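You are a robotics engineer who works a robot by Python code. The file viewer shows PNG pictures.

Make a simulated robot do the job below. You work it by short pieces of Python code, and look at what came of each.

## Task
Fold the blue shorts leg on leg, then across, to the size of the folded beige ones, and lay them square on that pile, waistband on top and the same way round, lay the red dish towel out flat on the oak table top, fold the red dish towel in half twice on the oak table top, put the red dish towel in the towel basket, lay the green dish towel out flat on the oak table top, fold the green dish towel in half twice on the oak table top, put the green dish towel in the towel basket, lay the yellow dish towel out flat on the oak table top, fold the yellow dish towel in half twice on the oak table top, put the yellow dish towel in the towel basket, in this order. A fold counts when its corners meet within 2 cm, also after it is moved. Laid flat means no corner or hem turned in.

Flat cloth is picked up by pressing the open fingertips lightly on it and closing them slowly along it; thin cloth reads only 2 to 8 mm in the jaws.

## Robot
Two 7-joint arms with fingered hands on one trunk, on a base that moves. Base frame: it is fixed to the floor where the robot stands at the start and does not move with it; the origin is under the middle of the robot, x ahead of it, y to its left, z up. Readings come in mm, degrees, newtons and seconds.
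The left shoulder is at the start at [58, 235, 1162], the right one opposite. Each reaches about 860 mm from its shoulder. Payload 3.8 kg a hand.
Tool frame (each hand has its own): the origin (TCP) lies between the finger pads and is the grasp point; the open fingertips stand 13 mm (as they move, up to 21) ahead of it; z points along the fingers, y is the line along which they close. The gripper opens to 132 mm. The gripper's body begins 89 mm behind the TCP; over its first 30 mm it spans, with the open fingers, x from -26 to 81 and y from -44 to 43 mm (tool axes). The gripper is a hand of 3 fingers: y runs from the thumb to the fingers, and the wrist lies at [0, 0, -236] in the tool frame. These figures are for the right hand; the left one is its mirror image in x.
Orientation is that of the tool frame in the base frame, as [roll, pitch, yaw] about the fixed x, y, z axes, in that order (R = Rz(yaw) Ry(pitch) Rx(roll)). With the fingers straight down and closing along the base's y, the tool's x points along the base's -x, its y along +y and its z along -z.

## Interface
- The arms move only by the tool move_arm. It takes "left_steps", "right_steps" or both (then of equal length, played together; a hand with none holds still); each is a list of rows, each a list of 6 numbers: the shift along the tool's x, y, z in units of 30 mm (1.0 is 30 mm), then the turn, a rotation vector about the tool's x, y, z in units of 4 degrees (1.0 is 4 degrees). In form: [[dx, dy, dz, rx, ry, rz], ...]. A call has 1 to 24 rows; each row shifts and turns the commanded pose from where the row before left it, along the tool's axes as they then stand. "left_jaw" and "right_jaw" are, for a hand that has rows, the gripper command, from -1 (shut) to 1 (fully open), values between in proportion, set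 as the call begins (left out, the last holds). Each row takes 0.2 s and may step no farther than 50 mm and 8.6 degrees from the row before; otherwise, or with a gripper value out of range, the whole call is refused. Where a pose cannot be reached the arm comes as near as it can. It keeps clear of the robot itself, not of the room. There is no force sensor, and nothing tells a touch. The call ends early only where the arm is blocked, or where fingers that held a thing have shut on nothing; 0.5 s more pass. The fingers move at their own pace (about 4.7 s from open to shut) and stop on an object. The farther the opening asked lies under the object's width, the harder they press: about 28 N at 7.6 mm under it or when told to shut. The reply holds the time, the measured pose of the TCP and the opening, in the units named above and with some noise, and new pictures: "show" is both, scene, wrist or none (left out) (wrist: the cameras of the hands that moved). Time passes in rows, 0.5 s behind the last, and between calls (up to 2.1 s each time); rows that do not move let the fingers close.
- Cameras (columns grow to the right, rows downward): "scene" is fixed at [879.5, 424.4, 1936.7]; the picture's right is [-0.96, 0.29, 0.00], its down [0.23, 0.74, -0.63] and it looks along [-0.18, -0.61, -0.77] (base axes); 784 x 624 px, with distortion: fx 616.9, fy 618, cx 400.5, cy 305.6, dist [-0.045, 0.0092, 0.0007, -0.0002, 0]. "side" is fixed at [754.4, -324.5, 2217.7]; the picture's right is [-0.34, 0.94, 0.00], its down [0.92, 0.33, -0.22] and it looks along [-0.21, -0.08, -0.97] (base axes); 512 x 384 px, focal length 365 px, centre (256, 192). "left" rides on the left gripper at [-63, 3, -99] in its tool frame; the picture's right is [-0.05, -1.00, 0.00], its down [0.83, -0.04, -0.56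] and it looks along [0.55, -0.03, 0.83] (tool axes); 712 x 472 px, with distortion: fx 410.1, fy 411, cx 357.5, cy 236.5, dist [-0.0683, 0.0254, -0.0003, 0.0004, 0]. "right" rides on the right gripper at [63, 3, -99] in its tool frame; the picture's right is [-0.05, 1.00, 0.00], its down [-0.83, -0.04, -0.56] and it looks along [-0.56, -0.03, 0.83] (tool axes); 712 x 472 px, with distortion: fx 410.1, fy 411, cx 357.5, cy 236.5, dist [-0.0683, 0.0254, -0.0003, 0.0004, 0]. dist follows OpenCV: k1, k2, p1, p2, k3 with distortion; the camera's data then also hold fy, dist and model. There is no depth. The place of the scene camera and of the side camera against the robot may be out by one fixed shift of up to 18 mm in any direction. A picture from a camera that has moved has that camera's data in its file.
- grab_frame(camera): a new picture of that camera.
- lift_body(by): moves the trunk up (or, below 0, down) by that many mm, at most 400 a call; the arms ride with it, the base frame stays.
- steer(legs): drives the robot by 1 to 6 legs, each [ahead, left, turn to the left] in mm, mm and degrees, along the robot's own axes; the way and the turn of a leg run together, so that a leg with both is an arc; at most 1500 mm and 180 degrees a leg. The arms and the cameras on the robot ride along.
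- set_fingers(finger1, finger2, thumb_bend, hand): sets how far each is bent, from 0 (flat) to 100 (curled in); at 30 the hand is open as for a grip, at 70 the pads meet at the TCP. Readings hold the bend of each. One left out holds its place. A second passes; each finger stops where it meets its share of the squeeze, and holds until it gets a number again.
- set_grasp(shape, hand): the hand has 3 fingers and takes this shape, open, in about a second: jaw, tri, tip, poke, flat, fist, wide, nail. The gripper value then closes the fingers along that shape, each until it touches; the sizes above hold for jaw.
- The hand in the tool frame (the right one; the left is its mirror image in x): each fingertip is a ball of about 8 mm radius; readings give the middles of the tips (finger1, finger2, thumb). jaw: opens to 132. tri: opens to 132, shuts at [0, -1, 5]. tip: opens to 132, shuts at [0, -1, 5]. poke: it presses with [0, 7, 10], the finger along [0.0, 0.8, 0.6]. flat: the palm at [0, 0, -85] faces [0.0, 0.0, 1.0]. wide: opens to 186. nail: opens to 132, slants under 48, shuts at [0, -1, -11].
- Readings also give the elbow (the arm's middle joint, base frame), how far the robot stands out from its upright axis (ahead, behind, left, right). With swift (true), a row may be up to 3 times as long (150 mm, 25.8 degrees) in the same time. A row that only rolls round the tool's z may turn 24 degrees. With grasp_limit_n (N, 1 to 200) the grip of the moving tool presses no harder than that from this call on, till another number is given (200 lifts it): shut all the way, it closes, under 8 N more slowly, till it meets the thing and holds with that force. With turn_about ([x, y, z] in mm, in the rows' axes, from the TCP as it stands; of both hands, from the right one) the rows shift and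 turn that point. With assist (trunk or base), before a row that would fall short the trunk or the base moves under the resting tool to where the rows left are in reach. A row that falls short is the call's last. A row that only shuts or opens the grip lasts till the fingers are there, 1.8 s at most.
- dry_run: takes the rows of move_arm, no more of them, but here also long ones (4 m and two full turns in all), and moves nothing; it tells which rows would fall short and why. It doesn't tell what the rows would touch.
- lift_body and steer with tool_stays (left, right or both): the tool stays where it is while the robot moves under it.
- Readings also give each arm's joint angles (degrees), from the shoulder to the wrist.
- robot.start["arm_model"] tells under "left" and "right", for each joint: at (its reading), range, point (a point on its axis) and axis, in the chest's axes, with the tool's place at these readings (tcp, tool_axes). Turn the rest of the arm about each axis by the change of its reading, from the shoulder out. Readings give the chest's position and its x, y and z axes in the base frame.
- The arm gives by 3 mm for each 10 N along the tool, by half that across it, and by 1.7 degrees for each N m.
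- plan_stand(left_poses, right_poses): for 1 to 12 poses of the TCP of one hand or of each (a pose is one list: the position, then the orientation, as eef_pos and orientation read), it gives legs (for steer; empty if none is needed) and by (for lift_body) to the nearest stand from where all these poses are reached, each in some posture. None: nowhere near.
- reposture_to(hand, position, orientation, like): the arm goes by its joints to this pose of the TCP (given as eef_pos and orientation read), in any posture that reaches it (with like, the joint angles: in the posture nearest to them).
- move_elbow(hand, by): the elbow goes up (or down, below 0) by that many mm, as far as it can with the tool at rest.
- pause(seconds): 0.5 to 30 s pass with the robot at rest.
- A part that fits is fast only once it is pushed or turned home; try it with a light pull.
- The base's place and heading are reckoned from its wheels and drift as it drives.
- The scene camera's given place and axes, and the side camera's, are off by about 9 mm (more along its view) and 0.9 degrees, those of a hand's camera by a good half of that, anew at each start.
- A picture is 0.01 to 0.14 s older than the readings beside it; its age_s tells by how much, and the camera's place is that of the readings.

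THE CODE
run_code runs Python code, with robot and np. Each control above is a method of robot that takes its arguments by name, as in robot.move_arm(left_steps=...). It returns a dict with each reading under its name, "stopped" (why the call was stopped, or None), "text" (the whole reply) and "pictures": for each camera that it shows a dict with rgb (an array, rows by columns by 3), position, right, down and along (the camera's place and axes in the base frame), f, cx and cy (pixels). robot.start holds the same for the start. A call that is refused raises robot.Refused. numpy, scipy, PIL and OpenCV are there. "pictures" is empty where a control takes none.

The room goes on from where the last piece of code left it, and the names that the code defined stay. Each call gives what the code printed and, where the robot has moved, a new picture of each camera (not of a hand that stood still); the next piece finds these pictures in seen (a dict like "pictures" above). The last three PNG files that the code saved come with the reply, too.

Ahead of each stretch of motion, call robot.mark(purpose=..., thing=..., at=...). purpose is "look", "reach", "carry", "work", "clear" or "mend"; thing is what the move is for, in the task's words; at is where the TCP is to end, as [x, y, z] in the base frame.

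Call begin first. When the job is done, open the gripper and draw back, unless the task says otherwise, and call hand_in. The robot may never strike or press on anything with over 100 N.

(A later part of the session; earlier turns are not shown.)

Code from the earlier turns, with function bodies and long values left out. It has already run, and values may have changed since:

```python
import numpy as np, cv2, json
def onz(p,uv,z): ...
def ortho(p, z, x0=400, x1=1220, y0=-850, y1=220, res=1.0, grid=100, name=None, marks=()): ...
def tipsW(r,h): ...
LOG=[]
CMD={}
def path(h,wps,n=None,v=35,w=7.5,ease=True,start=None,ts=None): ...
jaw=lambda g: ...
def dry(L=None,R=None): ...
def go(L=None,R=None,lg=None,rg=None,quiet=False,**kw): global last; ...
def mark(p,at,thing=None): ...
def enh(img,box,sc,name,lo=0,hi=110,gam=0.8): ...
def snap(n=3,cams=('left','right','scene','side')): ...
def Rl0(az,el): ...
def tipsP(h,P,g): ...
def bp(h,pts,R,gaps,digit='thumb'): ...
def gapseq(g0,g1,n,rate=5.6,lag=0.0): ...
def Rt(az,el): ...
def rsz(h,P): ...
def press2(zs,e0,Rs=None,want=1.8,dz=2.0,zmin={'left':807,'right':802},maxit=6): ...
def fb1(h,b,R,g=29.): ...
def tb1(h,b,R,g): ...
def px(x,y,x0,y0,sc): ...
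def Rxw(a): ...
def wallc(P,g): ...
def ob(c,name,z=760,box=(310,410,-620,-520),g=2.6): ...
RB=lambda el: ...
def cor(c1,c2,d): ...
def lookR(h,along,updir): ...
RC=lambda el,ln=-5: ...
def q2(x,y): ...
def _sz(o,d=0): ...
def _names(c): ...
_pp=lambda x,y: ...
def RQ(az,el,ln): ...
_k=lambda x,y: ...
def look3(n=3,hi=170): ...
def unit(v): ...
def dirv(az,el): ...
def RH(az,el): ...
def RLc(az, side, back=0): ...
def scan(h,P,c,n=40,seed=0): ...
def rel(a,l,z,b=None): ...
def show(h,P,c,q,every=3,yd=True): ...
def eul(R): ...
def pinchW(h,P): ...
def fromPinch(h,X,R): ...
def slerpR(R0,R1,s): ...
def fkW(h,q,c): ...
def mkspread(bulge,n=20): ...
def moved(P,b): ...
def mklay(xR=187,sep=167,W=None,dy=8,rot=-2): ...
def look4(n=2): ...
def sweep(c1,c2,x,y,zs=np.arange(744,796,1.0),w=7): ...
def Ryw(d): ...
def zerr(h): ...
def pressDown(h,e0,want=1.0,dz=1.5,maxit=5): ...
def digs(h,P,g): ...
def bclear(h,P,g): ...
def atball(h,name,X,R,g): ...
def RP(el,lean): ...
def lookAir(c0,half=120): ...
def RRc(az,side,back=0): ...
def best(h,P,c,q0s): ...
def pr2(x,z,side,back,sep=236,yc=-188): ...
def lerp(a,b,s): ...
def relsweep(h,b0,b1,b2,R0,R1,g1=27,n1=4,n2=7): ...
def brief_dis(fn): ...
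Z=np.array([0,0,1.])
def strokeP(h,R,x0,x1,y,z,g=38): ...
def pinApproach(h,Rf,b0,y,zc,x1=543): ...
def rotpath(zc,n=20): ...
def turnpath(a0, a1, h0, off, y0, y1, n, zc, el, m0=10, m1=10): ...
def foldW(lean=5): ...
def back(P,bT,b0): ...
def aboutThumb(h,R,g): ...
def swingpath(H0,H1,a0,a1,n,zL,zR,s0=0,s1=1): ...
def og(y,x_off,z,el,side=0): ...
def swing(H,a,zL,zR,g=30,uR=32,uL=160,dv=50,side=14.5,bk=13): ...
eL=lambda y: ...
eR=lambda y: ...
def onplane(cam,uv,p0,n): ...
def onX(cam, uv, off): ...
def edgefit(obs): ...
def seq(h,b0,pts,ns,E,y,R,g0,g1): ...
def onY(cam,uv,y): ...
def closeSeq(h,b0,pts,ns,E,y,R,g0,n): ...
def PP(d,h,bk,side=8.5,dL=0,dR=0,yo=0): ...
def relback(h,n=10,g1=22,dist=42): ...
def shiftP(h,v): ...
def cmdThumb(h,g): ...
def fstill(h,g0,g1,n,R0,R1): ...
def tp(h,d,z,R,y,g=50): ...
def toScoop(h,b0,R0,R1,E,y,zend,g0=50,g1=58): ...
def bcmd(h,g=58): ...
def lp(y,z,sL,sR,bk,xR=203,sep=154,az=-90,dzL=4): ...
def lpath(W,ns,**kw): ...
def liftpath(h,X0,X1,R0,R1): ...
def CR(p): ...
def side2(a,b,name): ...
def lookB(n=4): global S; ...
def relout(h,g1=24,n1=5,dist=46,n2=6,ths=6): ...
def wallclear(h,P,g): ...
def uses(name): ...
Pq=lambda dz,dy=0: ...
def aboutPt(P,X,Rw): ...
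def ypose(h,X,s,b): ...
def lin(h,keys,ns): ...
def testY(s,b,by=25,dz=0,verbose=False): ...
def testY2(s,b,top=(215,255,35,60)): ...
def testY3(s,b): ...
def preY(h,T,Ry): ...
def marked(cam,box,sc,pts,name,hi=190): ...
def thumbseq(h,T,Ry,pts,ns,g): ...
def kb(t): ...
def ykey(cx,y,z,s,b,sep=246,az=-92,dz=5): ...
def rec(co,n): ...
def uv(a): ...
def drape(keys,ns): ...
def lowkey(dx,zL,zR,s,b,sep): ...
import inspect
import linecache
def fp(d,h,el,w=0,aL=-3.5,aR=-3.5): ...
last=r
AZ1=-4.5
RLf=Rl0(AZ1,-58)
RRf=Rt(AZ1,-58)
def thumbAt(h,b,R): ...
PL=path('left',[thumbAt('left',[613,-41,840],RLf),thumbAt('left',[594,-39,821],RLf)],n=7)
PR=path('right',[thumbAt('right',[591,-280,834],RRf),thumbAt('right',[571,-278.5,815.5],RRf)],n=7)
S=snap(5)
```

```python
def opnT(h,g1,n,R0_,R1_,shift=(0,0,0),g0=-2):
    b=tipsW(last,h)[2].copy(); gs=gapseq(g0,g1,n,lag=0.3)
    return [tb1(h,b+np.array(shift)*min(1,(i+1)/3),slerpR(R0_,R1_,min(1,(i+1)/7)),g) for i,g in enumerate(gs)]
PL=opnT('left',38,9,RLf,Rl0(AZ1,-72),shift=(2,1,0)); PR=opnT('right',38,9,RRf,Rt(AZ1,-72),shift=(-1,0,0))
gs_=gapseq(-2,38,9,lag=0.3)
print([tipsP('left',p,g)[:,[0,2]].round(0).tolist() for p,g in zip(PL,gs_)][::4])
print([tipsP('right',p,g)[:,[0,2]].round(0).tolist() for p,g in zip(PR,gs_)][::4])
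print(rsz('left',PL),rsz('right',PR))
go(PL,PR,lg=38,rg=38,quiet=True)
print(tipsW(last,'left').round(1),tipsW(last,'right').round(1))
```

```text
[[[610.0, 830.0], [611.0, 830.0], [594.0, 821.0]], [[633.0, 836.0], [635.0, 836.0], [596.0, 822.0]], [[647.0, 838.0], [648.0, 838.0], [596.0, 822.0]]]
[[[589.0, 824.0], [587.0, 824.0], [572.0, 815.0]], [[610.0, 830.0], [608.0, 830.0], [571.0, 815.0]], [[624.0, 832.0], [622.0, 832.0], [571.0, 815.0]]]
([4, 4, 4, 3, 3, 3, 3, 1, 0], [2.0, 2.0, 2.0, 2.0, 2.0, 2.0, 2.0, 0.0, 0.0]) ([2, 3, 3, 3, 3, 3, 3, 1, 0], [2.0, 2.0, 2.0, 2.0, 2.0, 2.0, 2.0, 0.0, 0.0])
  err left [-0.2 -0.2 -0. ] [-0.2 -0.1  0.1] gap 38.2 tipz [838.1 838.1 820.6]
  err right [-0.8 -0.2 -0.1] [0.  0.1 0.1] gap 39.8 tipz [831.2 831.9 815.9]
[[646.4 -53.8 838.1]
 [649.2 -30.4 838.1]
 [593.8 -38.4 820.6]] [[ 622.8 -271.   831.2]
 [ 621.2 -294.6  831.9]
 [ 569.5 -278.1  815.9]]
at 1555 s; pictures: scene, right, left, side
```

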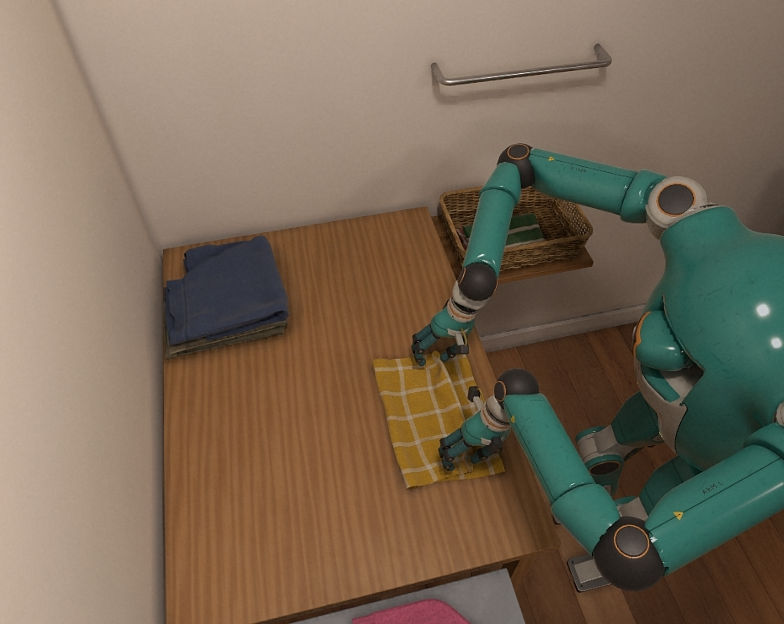

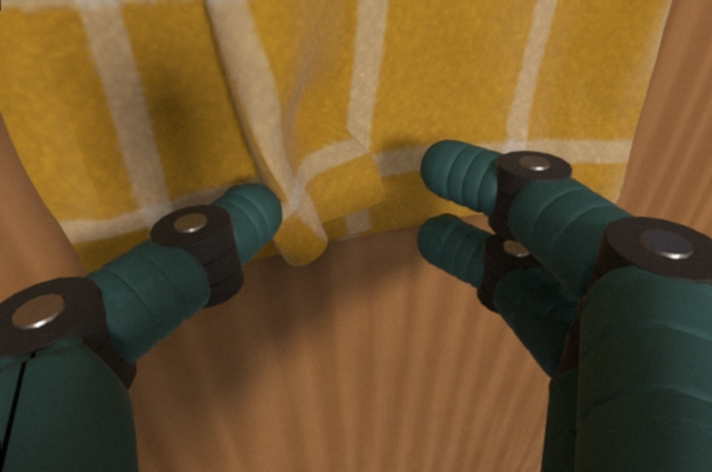

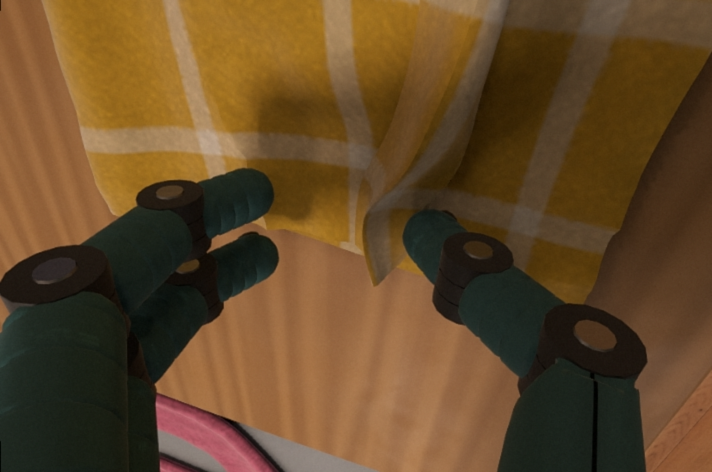

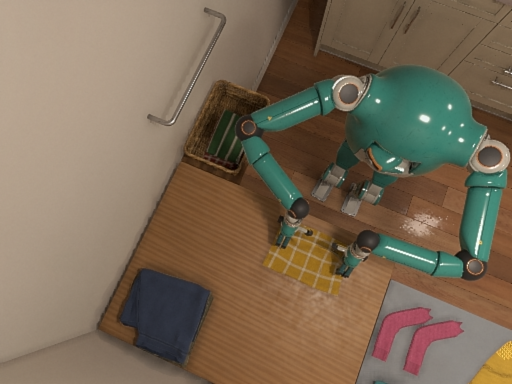

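```python
S=snap(8)
enh(S['left']['rgb'],(240,0,560,320),3.3,'a.png',hi=170)
enh(S['right']['rgb'],(160,0,480,320),3.3,'b.png',hi=200)
_=ortho(S['side'],808,x0=480,x1=780,y0=-350,y1=50,res=0.36,grid=50,name='c.png')
for uv_ in [(378,283),(367,212),(420,165),(455,110),(484,20),(425,10),(375,145)]: print('L',uv_,onz(S['left'],uv_,810).round(),onz(S['left'],uv_,825).round(),onz(S['left'],uv_,840).round())
for uv_ in [(383,205),(376,160),(350,130),(345,60),(300,265),(285,210),(240,100),(208,5)]: print('R',uv_,onz(S['right'],uv_,804).round(),onz(S['right'],uv_,812).round(),onz(S['right'],uv_,820).round())
```

```text
L (378, 283) [614.  -8. 810.] [610. -20. 825.] [606. -32. 840.]
L (367, 212) [618. -38. 810.] [614. -46. 825.] [609. -55. 840.]
L (420, 165) [601. -57. 810.] [599. -63. 825.] [596. -69. 840.]
L (455, 110) [592. -74. 810.] [591. -78. 825.] [590. -82. 840.]
L (484, 20) [587. -98. 810.] [587. -99. 825.] [ 586. -100.  840.]
L (425, 10) [ 602. -100.  810.] [ 600. -100.  825.] [ 597. -101.  840.]
L (375, 145) [616. -62. 810.] [612. -67. 825.] [607. -73. 840.]
R (383, 205) [ 613. -294.  804.] [ 611. -289.  812.] [ 608. -284.  820.]
R (376, 160) [ 612. -276.  804.] [ 610. -273.  812.] [ 607. -269.  820.]
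R (350, 130) [ 605. -265.  804.] [ 603. -262.  812.] [ 601. -259.  820.]
R (345, 60) [ 606. -244.  804.] [ 604. -243.  812.] [ 602. -241.  820.]
R (300, 265) [ 580. -309.  804.] [ 580. -303.  812.] [ 580. -297.  820.]
R (285, 210) [ 580. -286.  804.] [ 580. -282.  812.] [ 579. -277.  820.]
R (240, 100) [ 575. -249.  804.] [ 575. -247.  812.] [ 575. -245.  820.]
R (208, 5) [ 574. -226.  804.] [ 574. -225.  812.] [ 574. -225.  820.]
at 1555 s; pictures: a.png, b.png, c.png
```

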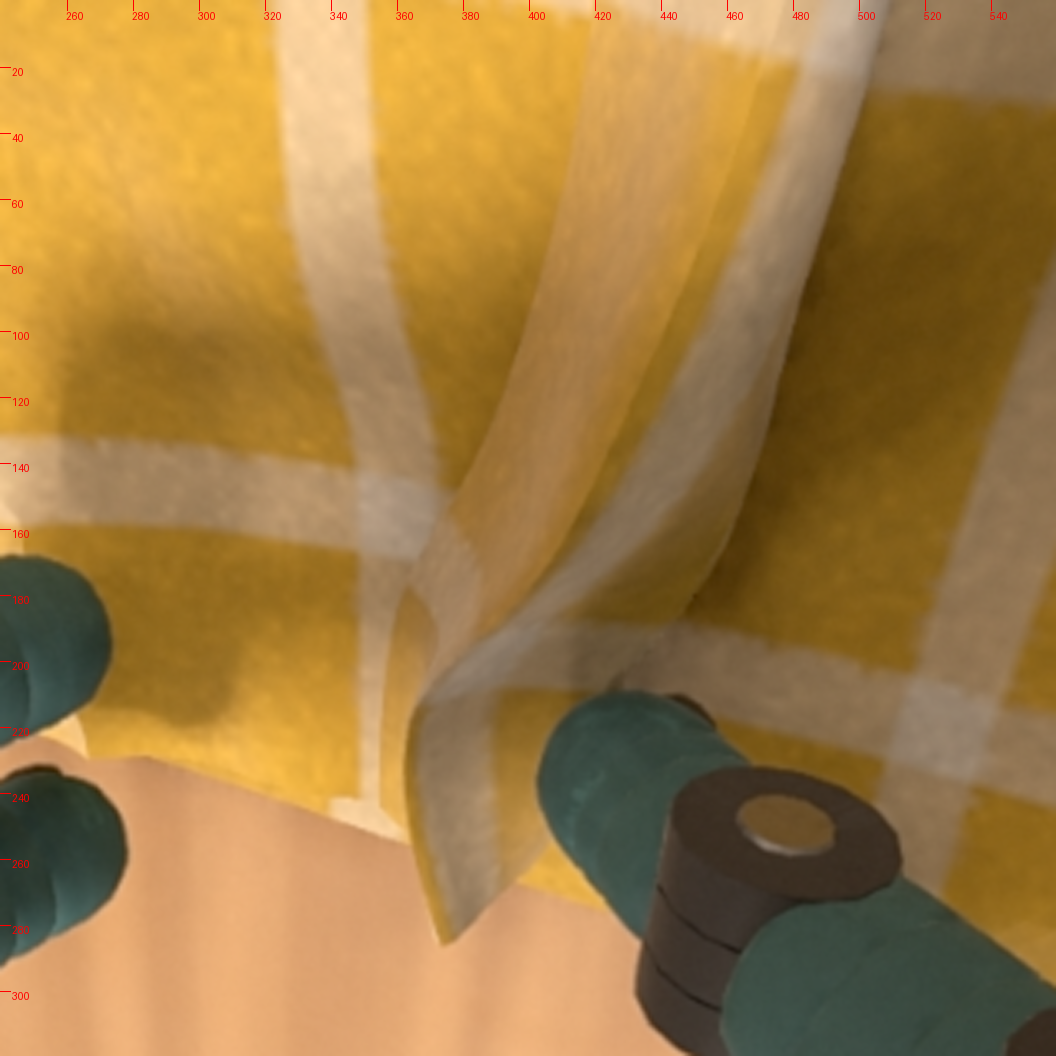

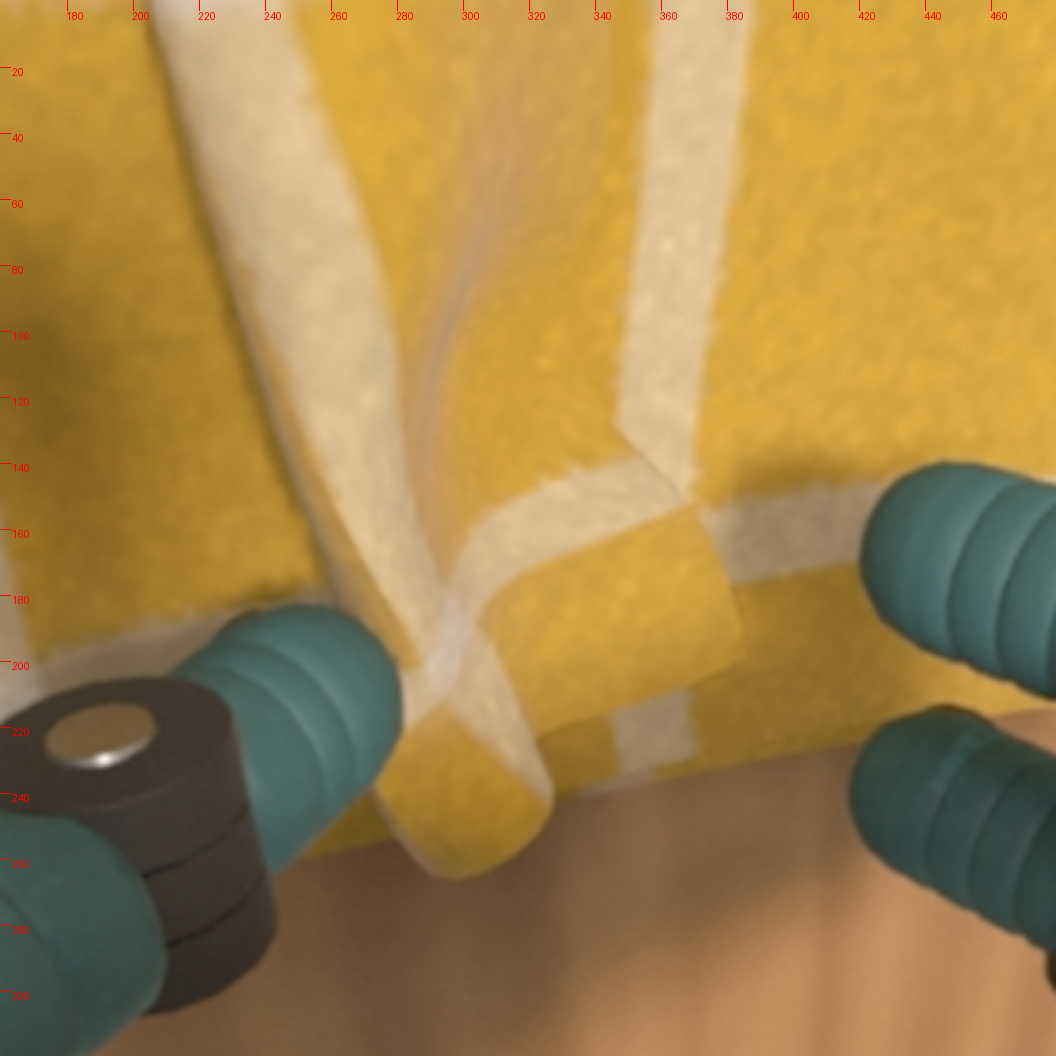

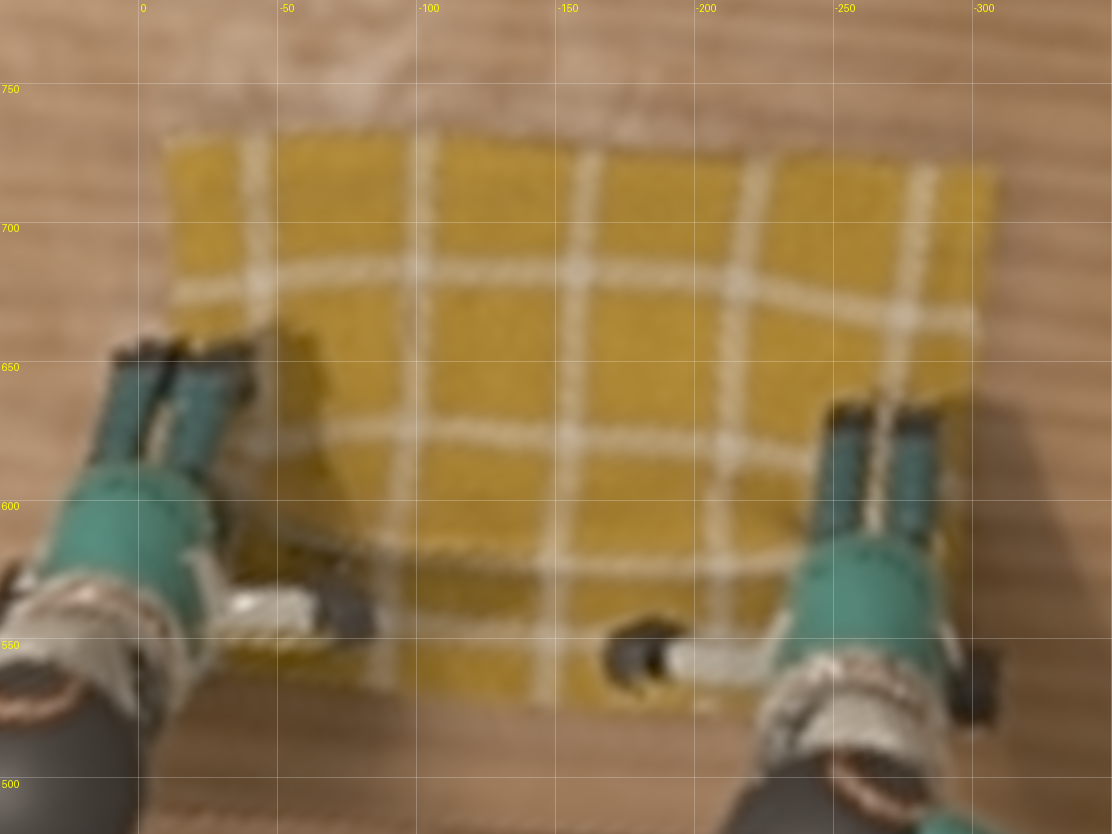

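```python
D_=[]
for r_ in LOG:
    for h_ in('left','right'):
        T_=np.array(r_[h_+'_fingertips'],float); g_=r_[h_+'_finger_gap']
        if g_>8 and abs(T_[0,1]+T_[2,1])<4 and abs(T_[0,1]-T_[1,1])<3 and abs(abs(T_[0,0])-12)<2: D_.append((g_,(T_[0,2]+T_[1,2])/2,T_[2,2],(T_[0,1]+T_[1,1])/2-T_[2,1]-g_))
D_=np.array(D_)
for a_ in range(10,140,10):
    m_=(D_[:,0]>=a_)&(D_[:,0]<a_+10)
    if m_.any(): print(a_,m_.sum(),np.median(D_[m_],0).round(1))
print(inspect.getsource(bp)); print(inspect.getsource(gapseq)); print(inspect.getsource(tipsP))
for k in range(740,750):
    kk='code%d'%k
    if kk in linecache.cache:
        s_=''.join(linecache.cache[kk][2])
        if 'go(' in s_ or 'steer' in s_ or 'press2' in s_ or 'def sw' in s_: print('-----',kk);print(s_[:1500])
```

```text
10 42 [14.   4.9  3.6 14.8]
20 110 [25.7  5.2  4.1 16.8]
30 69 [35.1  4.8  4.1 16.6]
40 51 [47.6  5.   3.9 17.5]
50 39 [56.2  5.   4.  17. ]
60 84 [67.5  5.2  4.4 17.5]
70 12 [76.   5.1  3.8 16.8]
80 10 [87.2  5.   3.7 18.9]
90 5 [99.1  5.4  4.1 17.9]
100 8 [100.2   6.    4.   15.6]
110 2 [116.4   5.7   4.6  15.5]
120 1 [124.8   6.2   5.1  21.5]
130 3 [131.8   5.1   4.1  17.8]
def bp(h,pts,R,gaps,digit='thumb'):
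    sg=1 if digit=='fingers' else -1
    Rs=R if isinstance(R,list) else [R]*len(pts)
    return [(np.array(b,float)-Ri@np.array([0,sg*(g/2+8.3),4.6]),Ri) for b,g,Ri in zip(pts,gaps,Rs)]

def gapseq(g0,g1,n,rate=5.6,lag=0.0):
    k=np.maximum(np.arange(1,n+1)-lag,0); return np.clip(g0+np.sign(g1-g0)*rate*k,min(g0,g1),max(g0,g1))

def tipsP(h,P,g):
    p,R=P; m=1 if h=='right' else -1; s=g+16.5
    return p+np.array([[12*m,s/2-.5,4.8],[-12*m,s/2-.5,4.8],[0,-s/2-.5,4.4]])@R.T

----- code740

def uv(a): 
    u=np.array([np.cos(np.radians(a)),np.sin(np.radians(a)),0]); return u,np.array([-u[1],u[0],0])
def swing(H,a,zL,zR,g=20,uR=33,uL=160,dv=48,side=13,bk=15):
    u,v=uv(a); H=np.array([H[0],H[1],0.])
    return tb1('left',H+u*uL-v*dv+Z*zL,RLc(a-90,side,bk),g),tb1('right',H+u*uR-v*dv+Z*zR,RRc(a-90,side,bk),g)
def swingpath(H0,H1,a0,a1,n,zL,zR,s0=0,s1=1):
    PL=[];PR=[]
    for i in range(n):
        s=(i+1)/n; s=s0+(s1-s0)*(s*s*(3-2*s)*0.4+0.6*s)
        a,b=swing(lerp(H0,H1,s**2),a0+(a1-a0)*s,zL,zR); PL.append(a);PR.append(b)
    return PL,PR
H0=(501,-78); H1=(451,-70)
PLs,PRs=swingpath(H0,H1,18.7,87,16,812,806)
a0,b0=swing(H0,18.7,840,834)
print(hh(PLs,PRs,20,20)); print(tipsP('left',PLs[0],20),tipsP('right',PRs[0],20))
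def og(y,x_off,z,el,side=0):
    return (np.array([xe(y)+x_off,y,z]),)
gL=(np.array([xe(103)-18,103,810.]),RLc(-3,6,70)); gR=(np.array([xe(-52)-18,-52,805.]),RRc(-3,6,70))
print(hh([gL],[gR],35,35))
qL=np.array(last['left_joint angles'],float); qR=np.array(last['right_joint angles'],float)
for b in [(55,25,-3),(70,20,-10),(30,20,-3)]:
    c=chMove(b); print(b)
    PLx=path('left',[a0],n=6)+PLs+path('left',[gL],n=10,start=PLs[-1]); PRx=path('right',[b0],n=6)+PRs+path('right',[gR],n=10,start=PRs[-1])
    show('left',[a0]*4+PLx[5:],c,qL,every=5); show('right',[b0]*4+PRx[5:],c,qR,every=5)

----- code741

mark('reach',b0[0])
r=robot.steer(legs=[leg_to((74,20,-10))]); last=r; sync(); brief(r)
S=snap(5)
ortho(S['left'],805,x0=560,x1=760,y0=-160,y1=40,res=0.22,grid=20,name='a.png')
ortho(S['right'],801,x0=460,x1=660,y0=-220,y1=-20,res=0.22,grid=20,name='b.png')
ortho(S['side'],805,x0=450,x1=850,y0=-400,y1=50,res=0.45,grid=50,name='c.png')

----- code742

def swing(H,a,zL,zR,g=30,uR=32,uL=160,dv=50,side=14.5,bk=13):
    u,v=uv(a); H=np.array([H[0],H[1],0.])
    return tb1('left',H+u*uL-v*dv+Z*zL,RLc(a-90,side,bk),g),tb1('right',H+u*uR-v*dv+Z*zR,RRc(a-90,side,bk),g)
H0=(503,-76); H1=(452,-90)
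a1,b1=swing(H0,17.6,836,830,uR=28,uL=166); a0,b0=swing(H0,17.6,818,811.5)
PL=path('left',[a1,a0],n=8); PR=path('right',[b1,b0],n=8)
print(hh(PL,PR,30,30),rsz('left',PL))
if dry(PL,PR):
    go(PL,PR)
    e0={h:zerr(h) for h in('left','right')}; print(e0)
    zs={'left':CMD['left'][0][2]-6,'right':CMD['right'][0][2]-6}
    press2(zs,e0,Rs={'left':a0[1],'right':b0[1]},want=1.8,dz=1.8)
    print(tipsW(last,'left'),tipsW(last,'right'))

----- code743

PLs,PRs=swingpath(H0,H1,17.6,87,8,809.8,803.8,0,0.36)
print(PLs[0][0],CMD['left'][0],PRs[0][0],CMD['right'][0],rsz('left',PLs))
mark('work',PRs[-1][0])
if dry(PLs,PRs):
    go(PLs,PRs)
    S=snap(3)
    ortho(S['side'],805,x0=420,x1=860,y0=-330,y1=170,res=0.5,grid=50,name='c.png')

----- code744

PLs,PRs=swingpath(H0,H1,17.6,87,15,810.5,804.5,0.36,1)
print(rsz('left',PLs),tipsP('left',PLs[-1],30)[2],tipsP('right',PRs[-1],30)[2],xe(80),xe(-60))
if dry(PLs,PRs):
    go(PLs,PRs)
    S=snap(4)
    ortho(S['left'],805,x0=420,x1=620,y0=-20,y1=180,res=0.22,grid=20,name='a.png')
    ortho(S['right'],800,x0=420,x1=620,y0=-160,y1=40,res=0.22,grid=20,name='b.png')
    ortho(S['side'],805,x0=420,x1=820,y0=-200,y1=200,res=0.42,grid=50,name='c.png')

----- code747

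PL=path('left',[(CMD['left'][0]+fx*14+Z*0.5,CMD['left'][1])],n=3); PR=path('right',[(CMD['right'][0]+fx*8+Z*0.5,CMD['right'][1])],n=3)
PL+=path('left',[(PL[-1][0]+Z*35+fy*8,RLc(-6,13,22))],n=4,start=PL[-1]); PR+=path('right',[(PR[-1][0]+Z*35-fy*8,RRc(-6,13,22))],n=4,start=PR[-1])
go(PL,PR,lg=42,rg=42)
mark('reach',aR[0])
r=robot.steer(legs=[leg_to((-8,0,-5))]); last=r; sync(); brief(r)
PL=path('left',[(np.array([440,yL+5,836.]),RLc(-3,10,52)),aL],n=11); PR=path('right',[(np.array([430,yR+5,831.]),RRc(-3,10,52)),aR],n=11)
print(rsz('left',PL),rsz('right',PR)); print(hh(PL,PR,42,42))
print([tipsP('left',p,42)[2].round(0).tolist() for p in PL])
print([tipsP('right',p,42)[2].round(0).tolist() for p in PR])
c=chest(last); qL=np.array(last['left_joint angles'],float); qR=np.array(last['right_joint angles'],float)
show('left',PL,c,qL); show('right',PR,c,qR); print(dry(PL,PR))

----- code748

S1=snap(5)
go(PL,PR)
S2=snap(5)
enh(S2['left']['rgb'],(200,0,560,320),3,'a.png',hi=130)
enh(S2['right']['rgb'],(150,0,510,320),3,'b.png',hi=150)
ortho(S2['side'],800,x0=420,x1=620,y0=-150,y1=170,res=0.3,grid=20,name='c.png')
at 1555 s; pictures: none, as the robot has not moved
```

```python
def pinPose(h,F,az,g,dzT):
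    el=-90-np.degrees(np.arcsin(dzT/(g+16.6)))
    R=Rl0(az,el) if h=='left' else Rt(az,el)
    return fb1(h,F,R,g)
FL=np.array([672,-46,0.]); FR=np.array([646,-282,0.])
aL,aR=-10,-1
WL=[tb1('left',[590,-37,846],Rl0(-6,-80),30),tb1('left',[606,-37,854],Rl0(-8,-88),28),pinPose('left',FL+[2,0,838],aL,28,2),pinPose('left',FL+Z*818,aL,28,2)]
WR=[tb1('right',[566,-278,836],Rt(-3,-80),28),tb1('right',[583,-279,843],Rt(-2,-88),26),pinPose('right',FR+[1,0,830],aR,26,2),pinPose('right',FR+Z*812.5,aR,26,2)]
PL=path('left',WL,n=11); PR=path('right',WR,n=11)
print(rsz('left',PL)); print([tipsP('left',p,28)[2].round().tolist() for p in PL]); print(tipsP('left',PL[-1],28).round(1),tipsP('right',PR[-1],26).round(1))
if dry(PL,PR):
    mark('work',PR[-1][0])
    go(PL,PR,lg=28,rg=26,quiet=True)
    print(tipsW(last,'left').round(1),tipsW(last,'right').round(1))
```

```text
([5, 9, 6, 3, 5, 7, 8, 15, 11, 12, 7], [1.3, 2.7, 2.7, 2.7, 2.7, 2.7, 2.5, 2.2, 1.9, 0.0, 0.0])
[[597.0, -38.0, 828.0], [593.0, -38.0, 837.0], [591.0, -37.0, 844.0], [591.0, -37.0, 848.0], [595.0, -37.0, 851.0], [601.0, -37.0, 853.0], [610.0, -37.0, 854.0], [623.0, -38.0, 848.0], [630.0, -38.0, 839.0], [629.0, -38.0, 827.0], [628.0, -38.0, 820.0]]
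[[669.4 -57.7 817.8]
 [673.5 -34.1 817.8]
 [627.7 -38.2 820.2]] [[ 645.7 -270.   812.3]
 [ 645.2 -294.   812.3]
 [ 603.  -281.2  814.7]]
every row is in reach
  err left [-0.6 -0.1  0.3] [-0.  -0.1 -0.1] gap 27.7 tipz [818.  818.1 821.8]
  err right [-0.7 -0.1  0.3] [-0.2  0.1 -0.1] gap 26.1 tipz [812.3 812.9 816.3]
[[669.1 -57.6 818. ]
 [672.6 -34.4 818.1]
 [626.2 -38.4 821.8]] [[ 645.  -270.6  812.3]
 [ 645.3 -294.7  812.9]
 [ 601.9 -281.2  816.3]]
at 1557 s; pictures: scene, right, left, side
```

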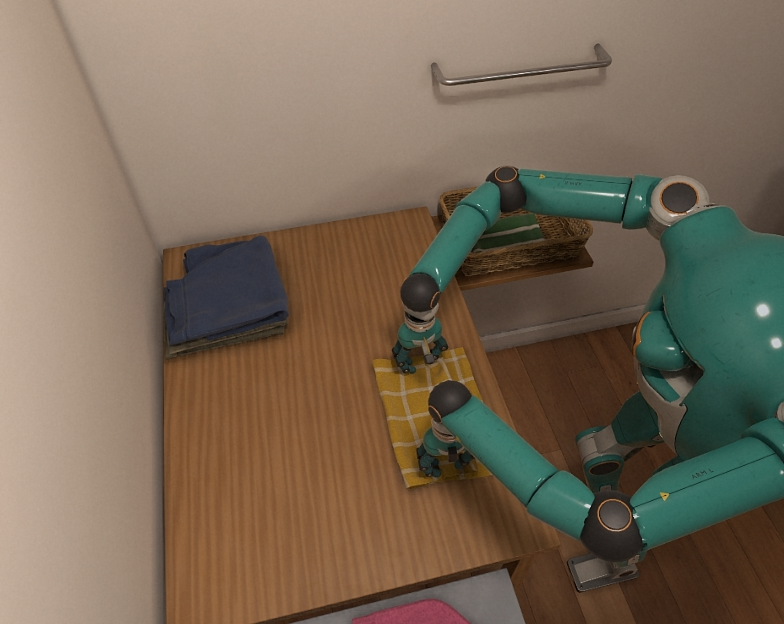

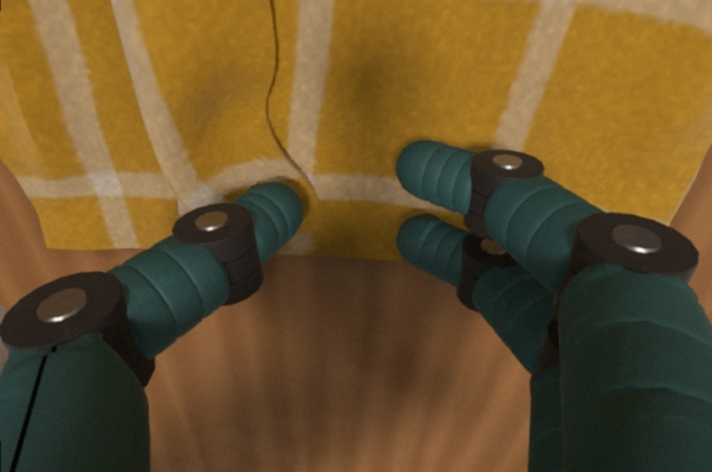

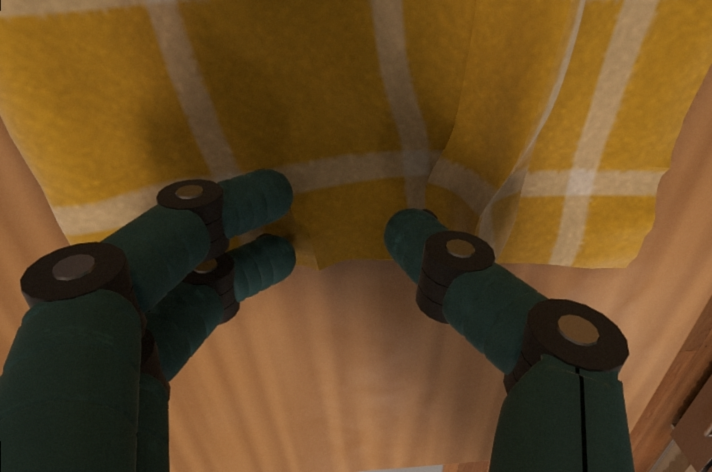

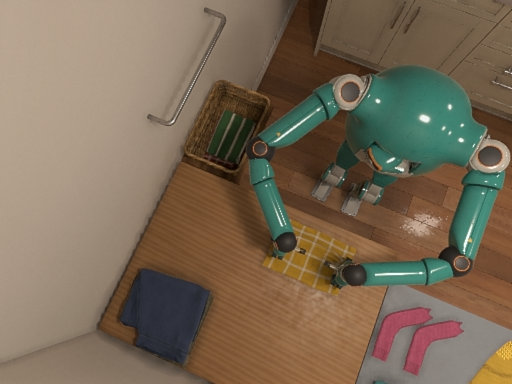

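```python
e0={h:zerr(h) for h in('left','right')}
pl=pinPose('left',FL+Z*811.5,aL,28,0.3); pr_=pinPose('right',FR+Z*805.5,aR,26,0.3)
press2({'left':pl[0][2],'right':pr_[0][2]},e0,Rs={'left':pl[1],'right':pr_[1]},want=1.8,dz=1.5)
print(tipsW(last,'left').round(1),tipsW(last,'right').round(1))
zFL=tipsP('left',CMD['left'],28)[0][2]+0.2; zFR=tipsP('right',CMD['right'],26)[0][2]+0.2; print(zFL,zFR)
```

```text
err left [-0.5 -0.1  1.4] [-0.3  0.1 -0.1] gap 27.7 tipz [812.6 812.5 814.7]
  err right [-0.3 -0.3  2.3] [-0.1 -0.  -0.1] gap 26.9 tipz [807.3 807.9 809.5]
left 816.2 preload 1.05 tipz [812.6 812.5 814.7]
right 810.2 preload 1.95 tipz [807.3 807.9 809.5]
  err left [-0.7 -0.1  2. ] [-0.2 -0.  -0.1] gap 28.1 tipz [812.3 812.4 814.3]
  err right [-0.7 -0.3  2.6] [-0.1  0.1 -0.1] gap 25.4 tipz [807.6 808.1 809.8]
left 815.3 preload 1.69 tipz [812.3 812.4 814.3]
right 810.2 preload 2.25 tipz [807.6 808.1 809.8]
[[669.2 -57.7 812.3]
 [673.9 -34.5 812.4]
 [626.2 -38.4 814.3]] [[ 645.3 -270.8  807.6]
 [ 645.5 -294.9  808.1]
 [ 602.  -281.4  809.8]]
810.560549913468 805.5038781988317
at 1559 s; pictures: scene, right, left, side
```

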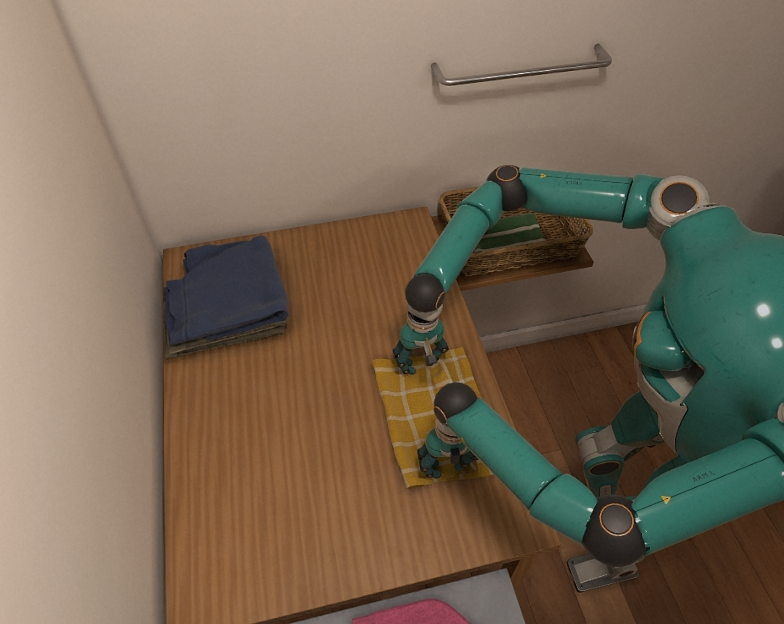

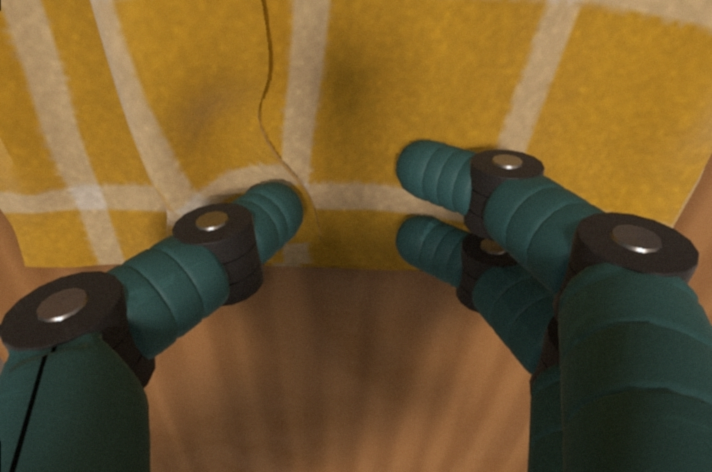

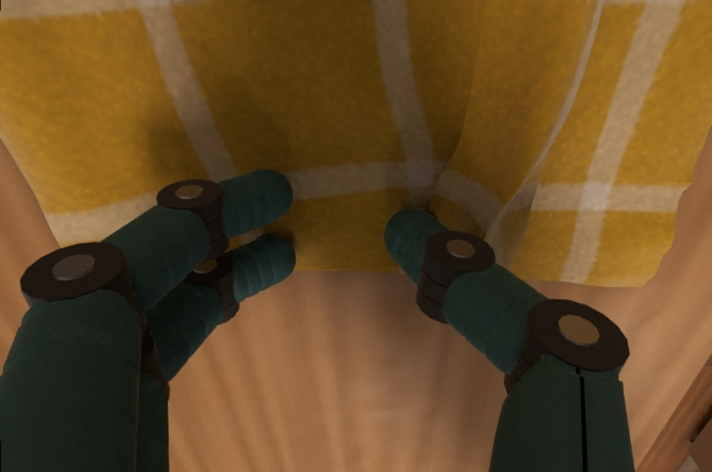

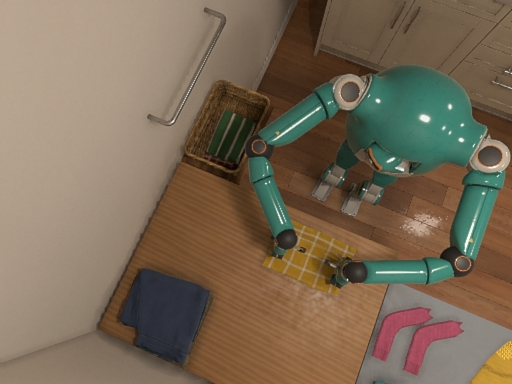

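```python
n=9
gsL=gapseq(28,76,n,lag=0.3); gsR=gapseq(26,74,n,lag=0.3)
PL=[pinPose('left',FL+Z*zFL,aL,g,-0.1) for g in gsL]; PR=[pinPose('right',FR+Z*zFR,aR,g,-0.1) for g in gsR]
go(PL,PR,lg=76,rg=74,quiet=True)
print(tipsW(last,'left').round(1),tipsW(last,'right').round(1))
```

```text
err left [0.2 0.1 1.7] [ 0.2 -0.1 -0.1] gap 26.5 tipz [812.5 813.2 814. ]
  err right [-0.1  0.1  2.2] [-0.2  0.1 -0.1] gap 40.6 tipz [807.2 806.5 808.3]
[[641.5 -53.3 812.5]
 [648.4 -29.5 813.2]
 [607.4 -34.2 814. ]] [[ 626.6 -270.1  807.2]
 [ 625.4 -293.9  806.5]
 [ 572.  -281.   808.3]]
at 1561 s; pictures: scene, right, left, side
```

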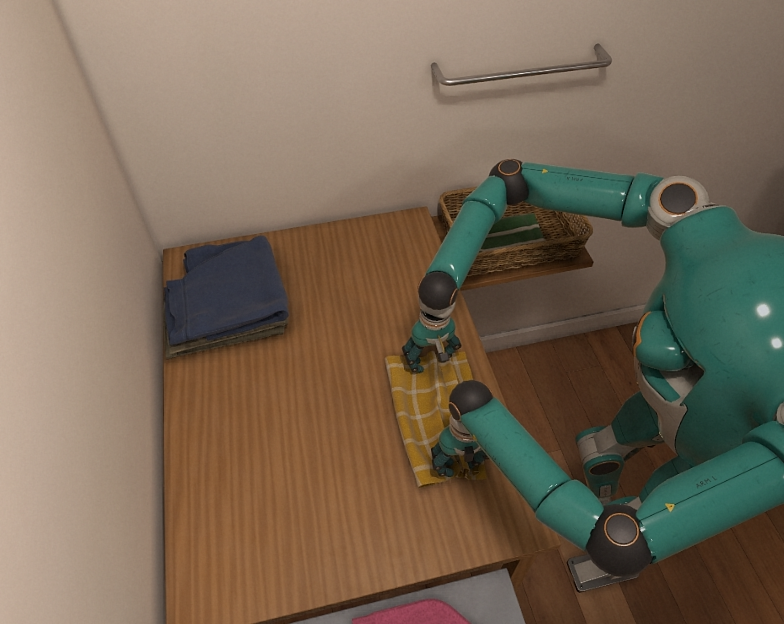

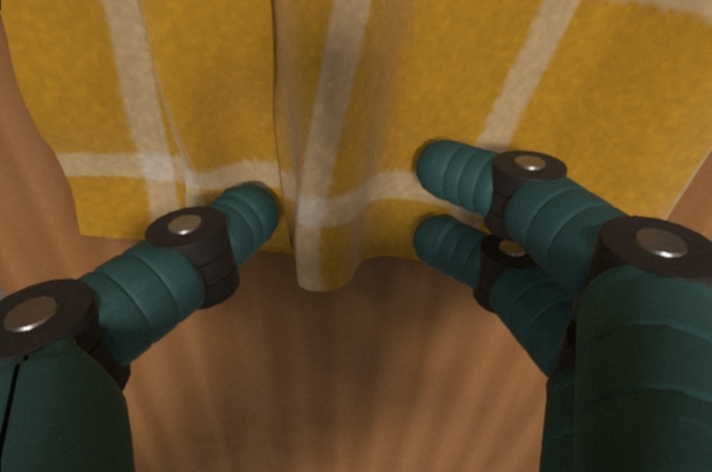

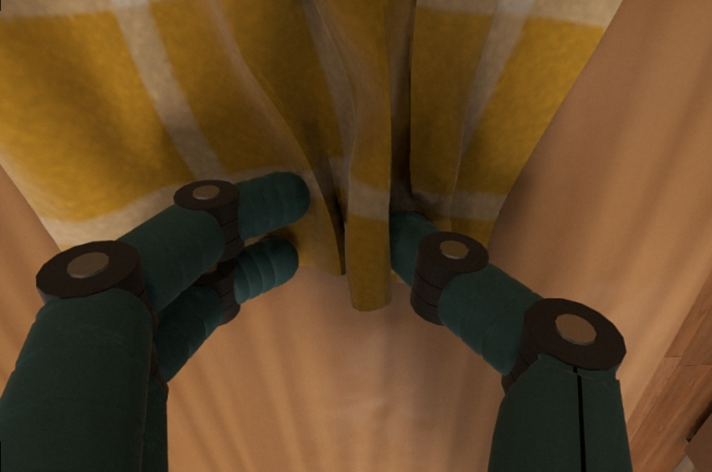

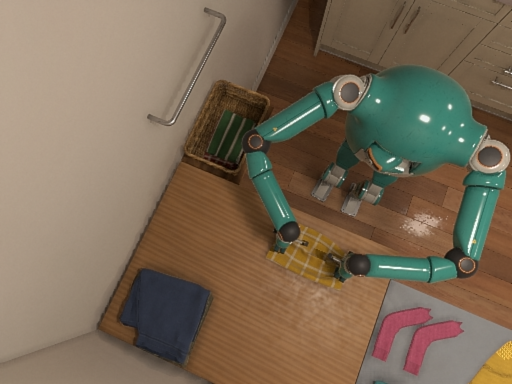

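```python
print(last['text'][:2500]); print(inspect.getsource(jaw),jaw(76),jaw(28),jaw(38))
S=snap(6)
enh(S['left']['rgb'],(200,0,640,330),2.6,'a.png',hi=150)
enh(S['right']['rgb'],(20,0,500,330),2.4,'b.png',hi=200)
_=ortho(S['side'],808,x0=480,x1=780,y0=-350,y1=50,res=0.36,grid=50,name='c.png')
```

```text
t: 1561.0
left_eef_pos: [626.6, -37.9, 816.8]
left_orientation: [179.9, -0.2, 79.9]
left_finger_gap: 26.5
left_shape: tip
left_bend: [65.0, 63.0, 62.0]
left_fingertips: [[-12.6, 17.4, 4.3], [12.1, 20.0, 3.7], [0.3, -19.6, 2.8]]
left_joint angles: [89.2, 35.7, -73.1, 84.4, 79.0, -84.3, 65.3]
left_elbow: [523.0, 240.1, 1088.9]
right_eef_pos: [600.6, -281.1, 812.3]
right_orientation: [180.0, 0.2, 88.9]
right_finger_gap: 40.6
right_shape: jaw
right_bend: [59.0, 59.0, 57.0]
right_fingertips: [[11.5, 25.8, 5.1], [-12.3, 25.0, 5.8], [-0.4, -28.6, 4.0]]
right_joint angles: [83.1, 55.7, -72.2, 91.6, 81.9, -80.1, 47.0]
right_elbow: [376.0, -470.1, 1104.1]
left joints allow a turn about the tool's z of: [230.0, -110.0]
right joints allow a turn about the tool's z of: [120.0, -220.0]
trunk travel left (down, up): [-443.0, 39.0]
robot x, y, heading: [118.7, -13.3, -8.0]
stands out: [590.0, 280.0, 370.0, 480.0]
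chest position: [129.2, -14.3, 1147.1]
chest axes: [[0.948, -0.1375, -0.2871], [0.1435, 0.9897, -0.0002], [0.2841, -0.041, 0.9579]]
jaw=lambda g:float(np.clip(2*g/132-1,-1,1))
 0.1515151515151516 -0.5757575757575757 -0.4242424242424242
at 1561 s; pictures: a.png, b.png, c.png
```

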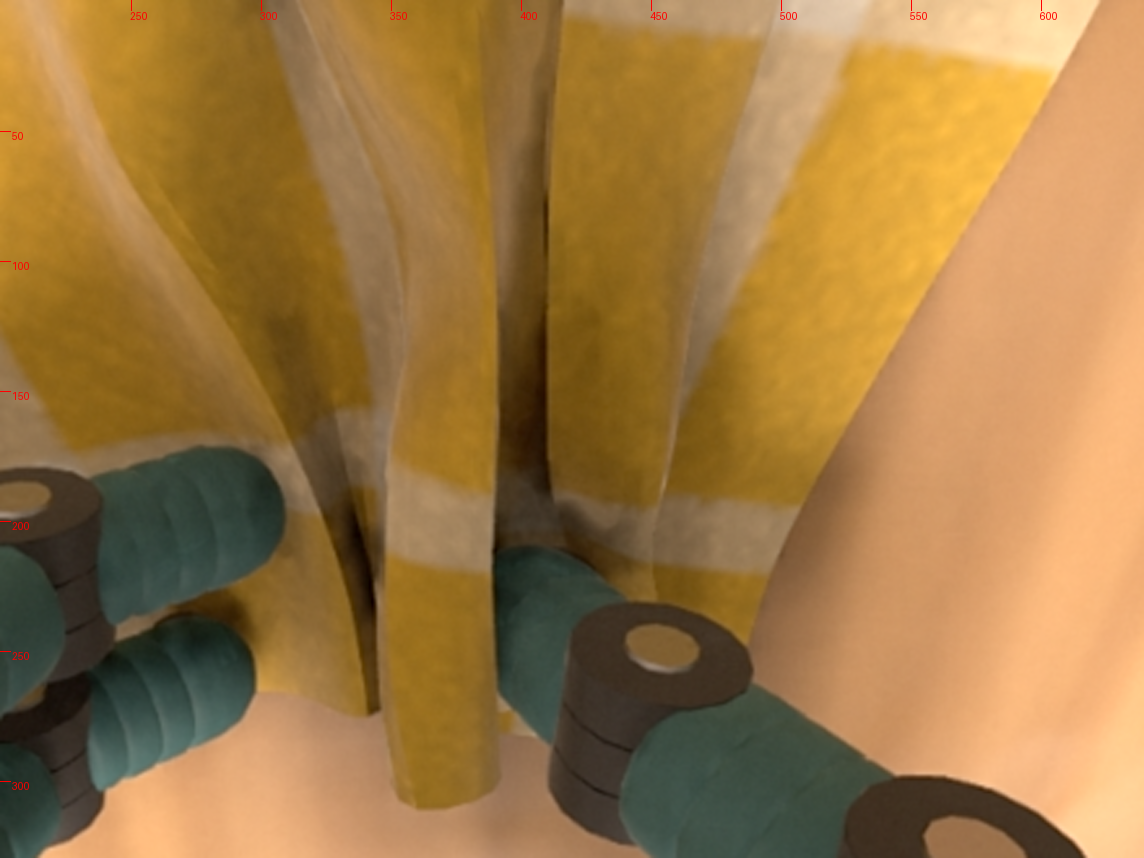

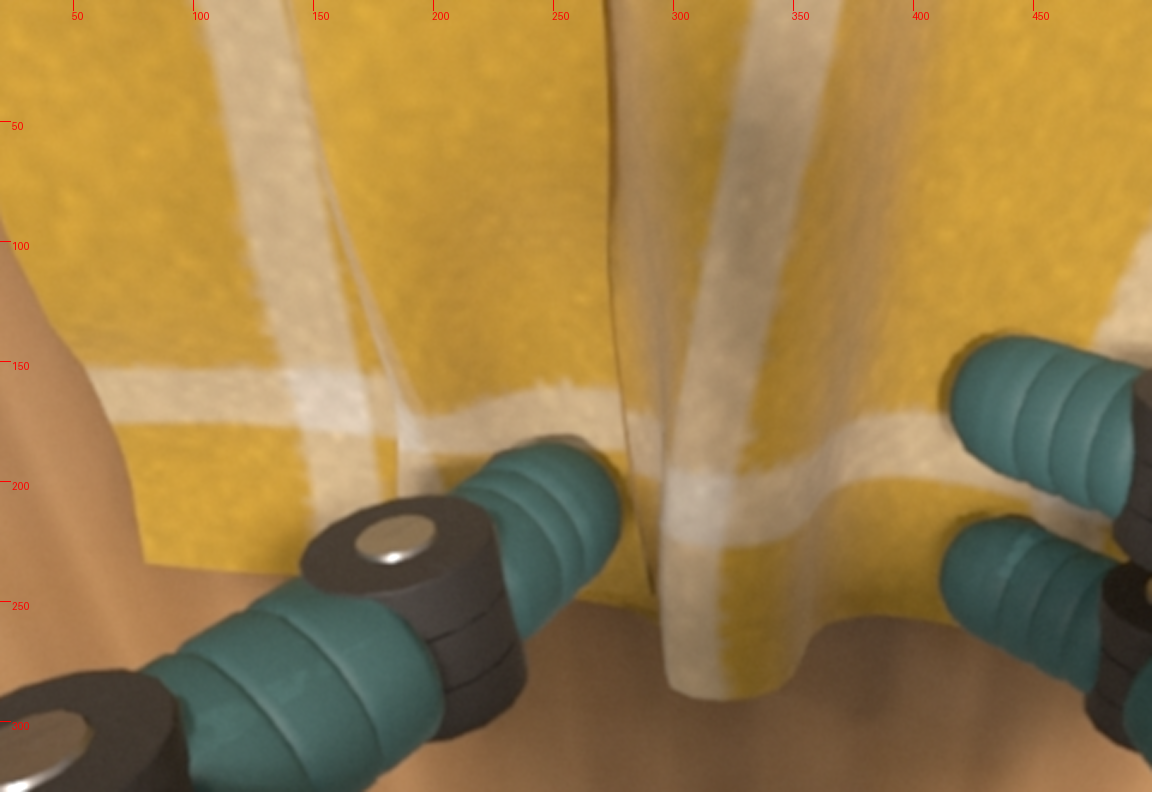

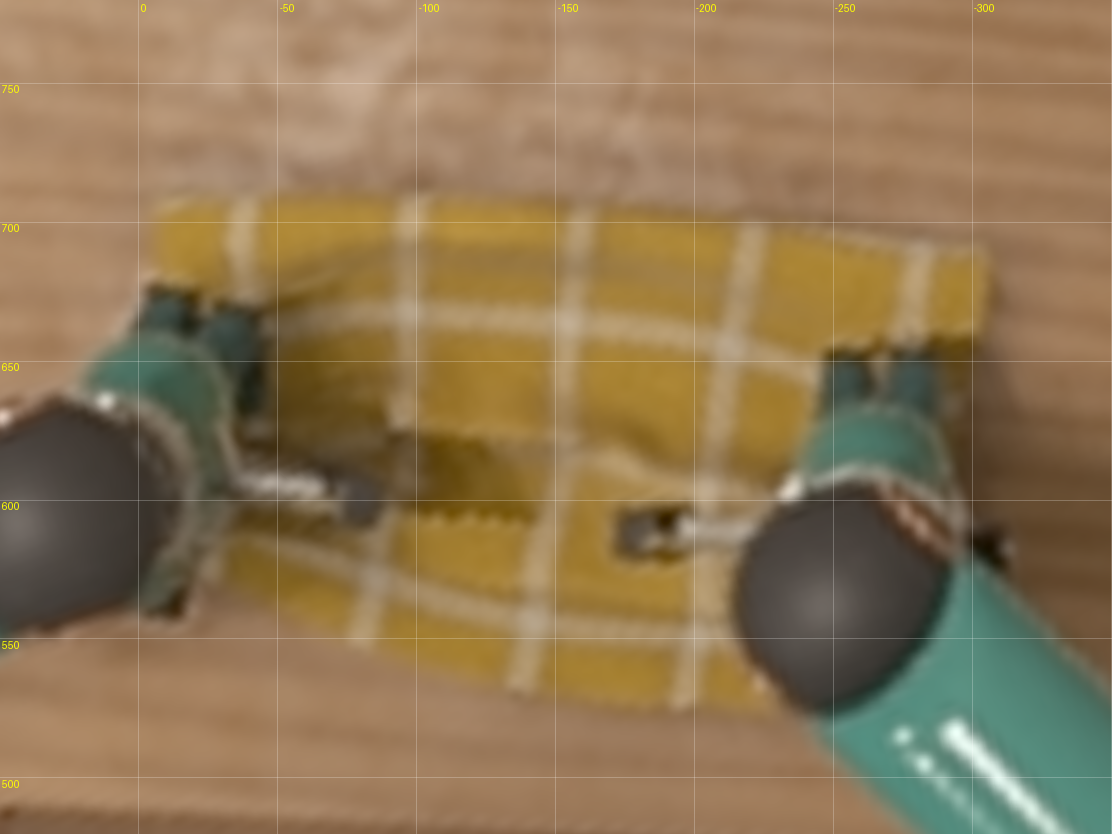

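```python
mark('mend',CMD['right'][0])
r=robot.pause(seconds=0.5); last=r
print(r['t'],r['left_finger_gap'],r['right_finger_gap'],r['left_fingertips'],r['right_fingertips'],r['left_bend'],r['right_bend'])
print(tipsW(last,'left').round(1),tipsW(last,'right').round(1),zerr('left'),zerr('right'))
```

```text
1561.7 25.4 40.2 [[-12.6, 17.4, 4.3], [12.0, 21.0, 5.2], [0.0, -19.9, 3.5]] [[11.7, 25.1, 4.7], [-11.7, 24.6, 5.0], [-0.4, -28.6, 4.0]] [65.0, 63.0, 62.0] [60.0, 60.0, 57.0]
[[641.3 -53.3 812.9]
 [649.2 -29.8 812.1]
 [606.8 -34.4 813.7]] [[ 625.8 -270.   807.6]
 [ 624.9 -293.4  807.3]
 [ 571.9 -281.1  808.3]] 2.089452768823662 2.2461246031905375
at 1562 s; pictures: scene, side
```

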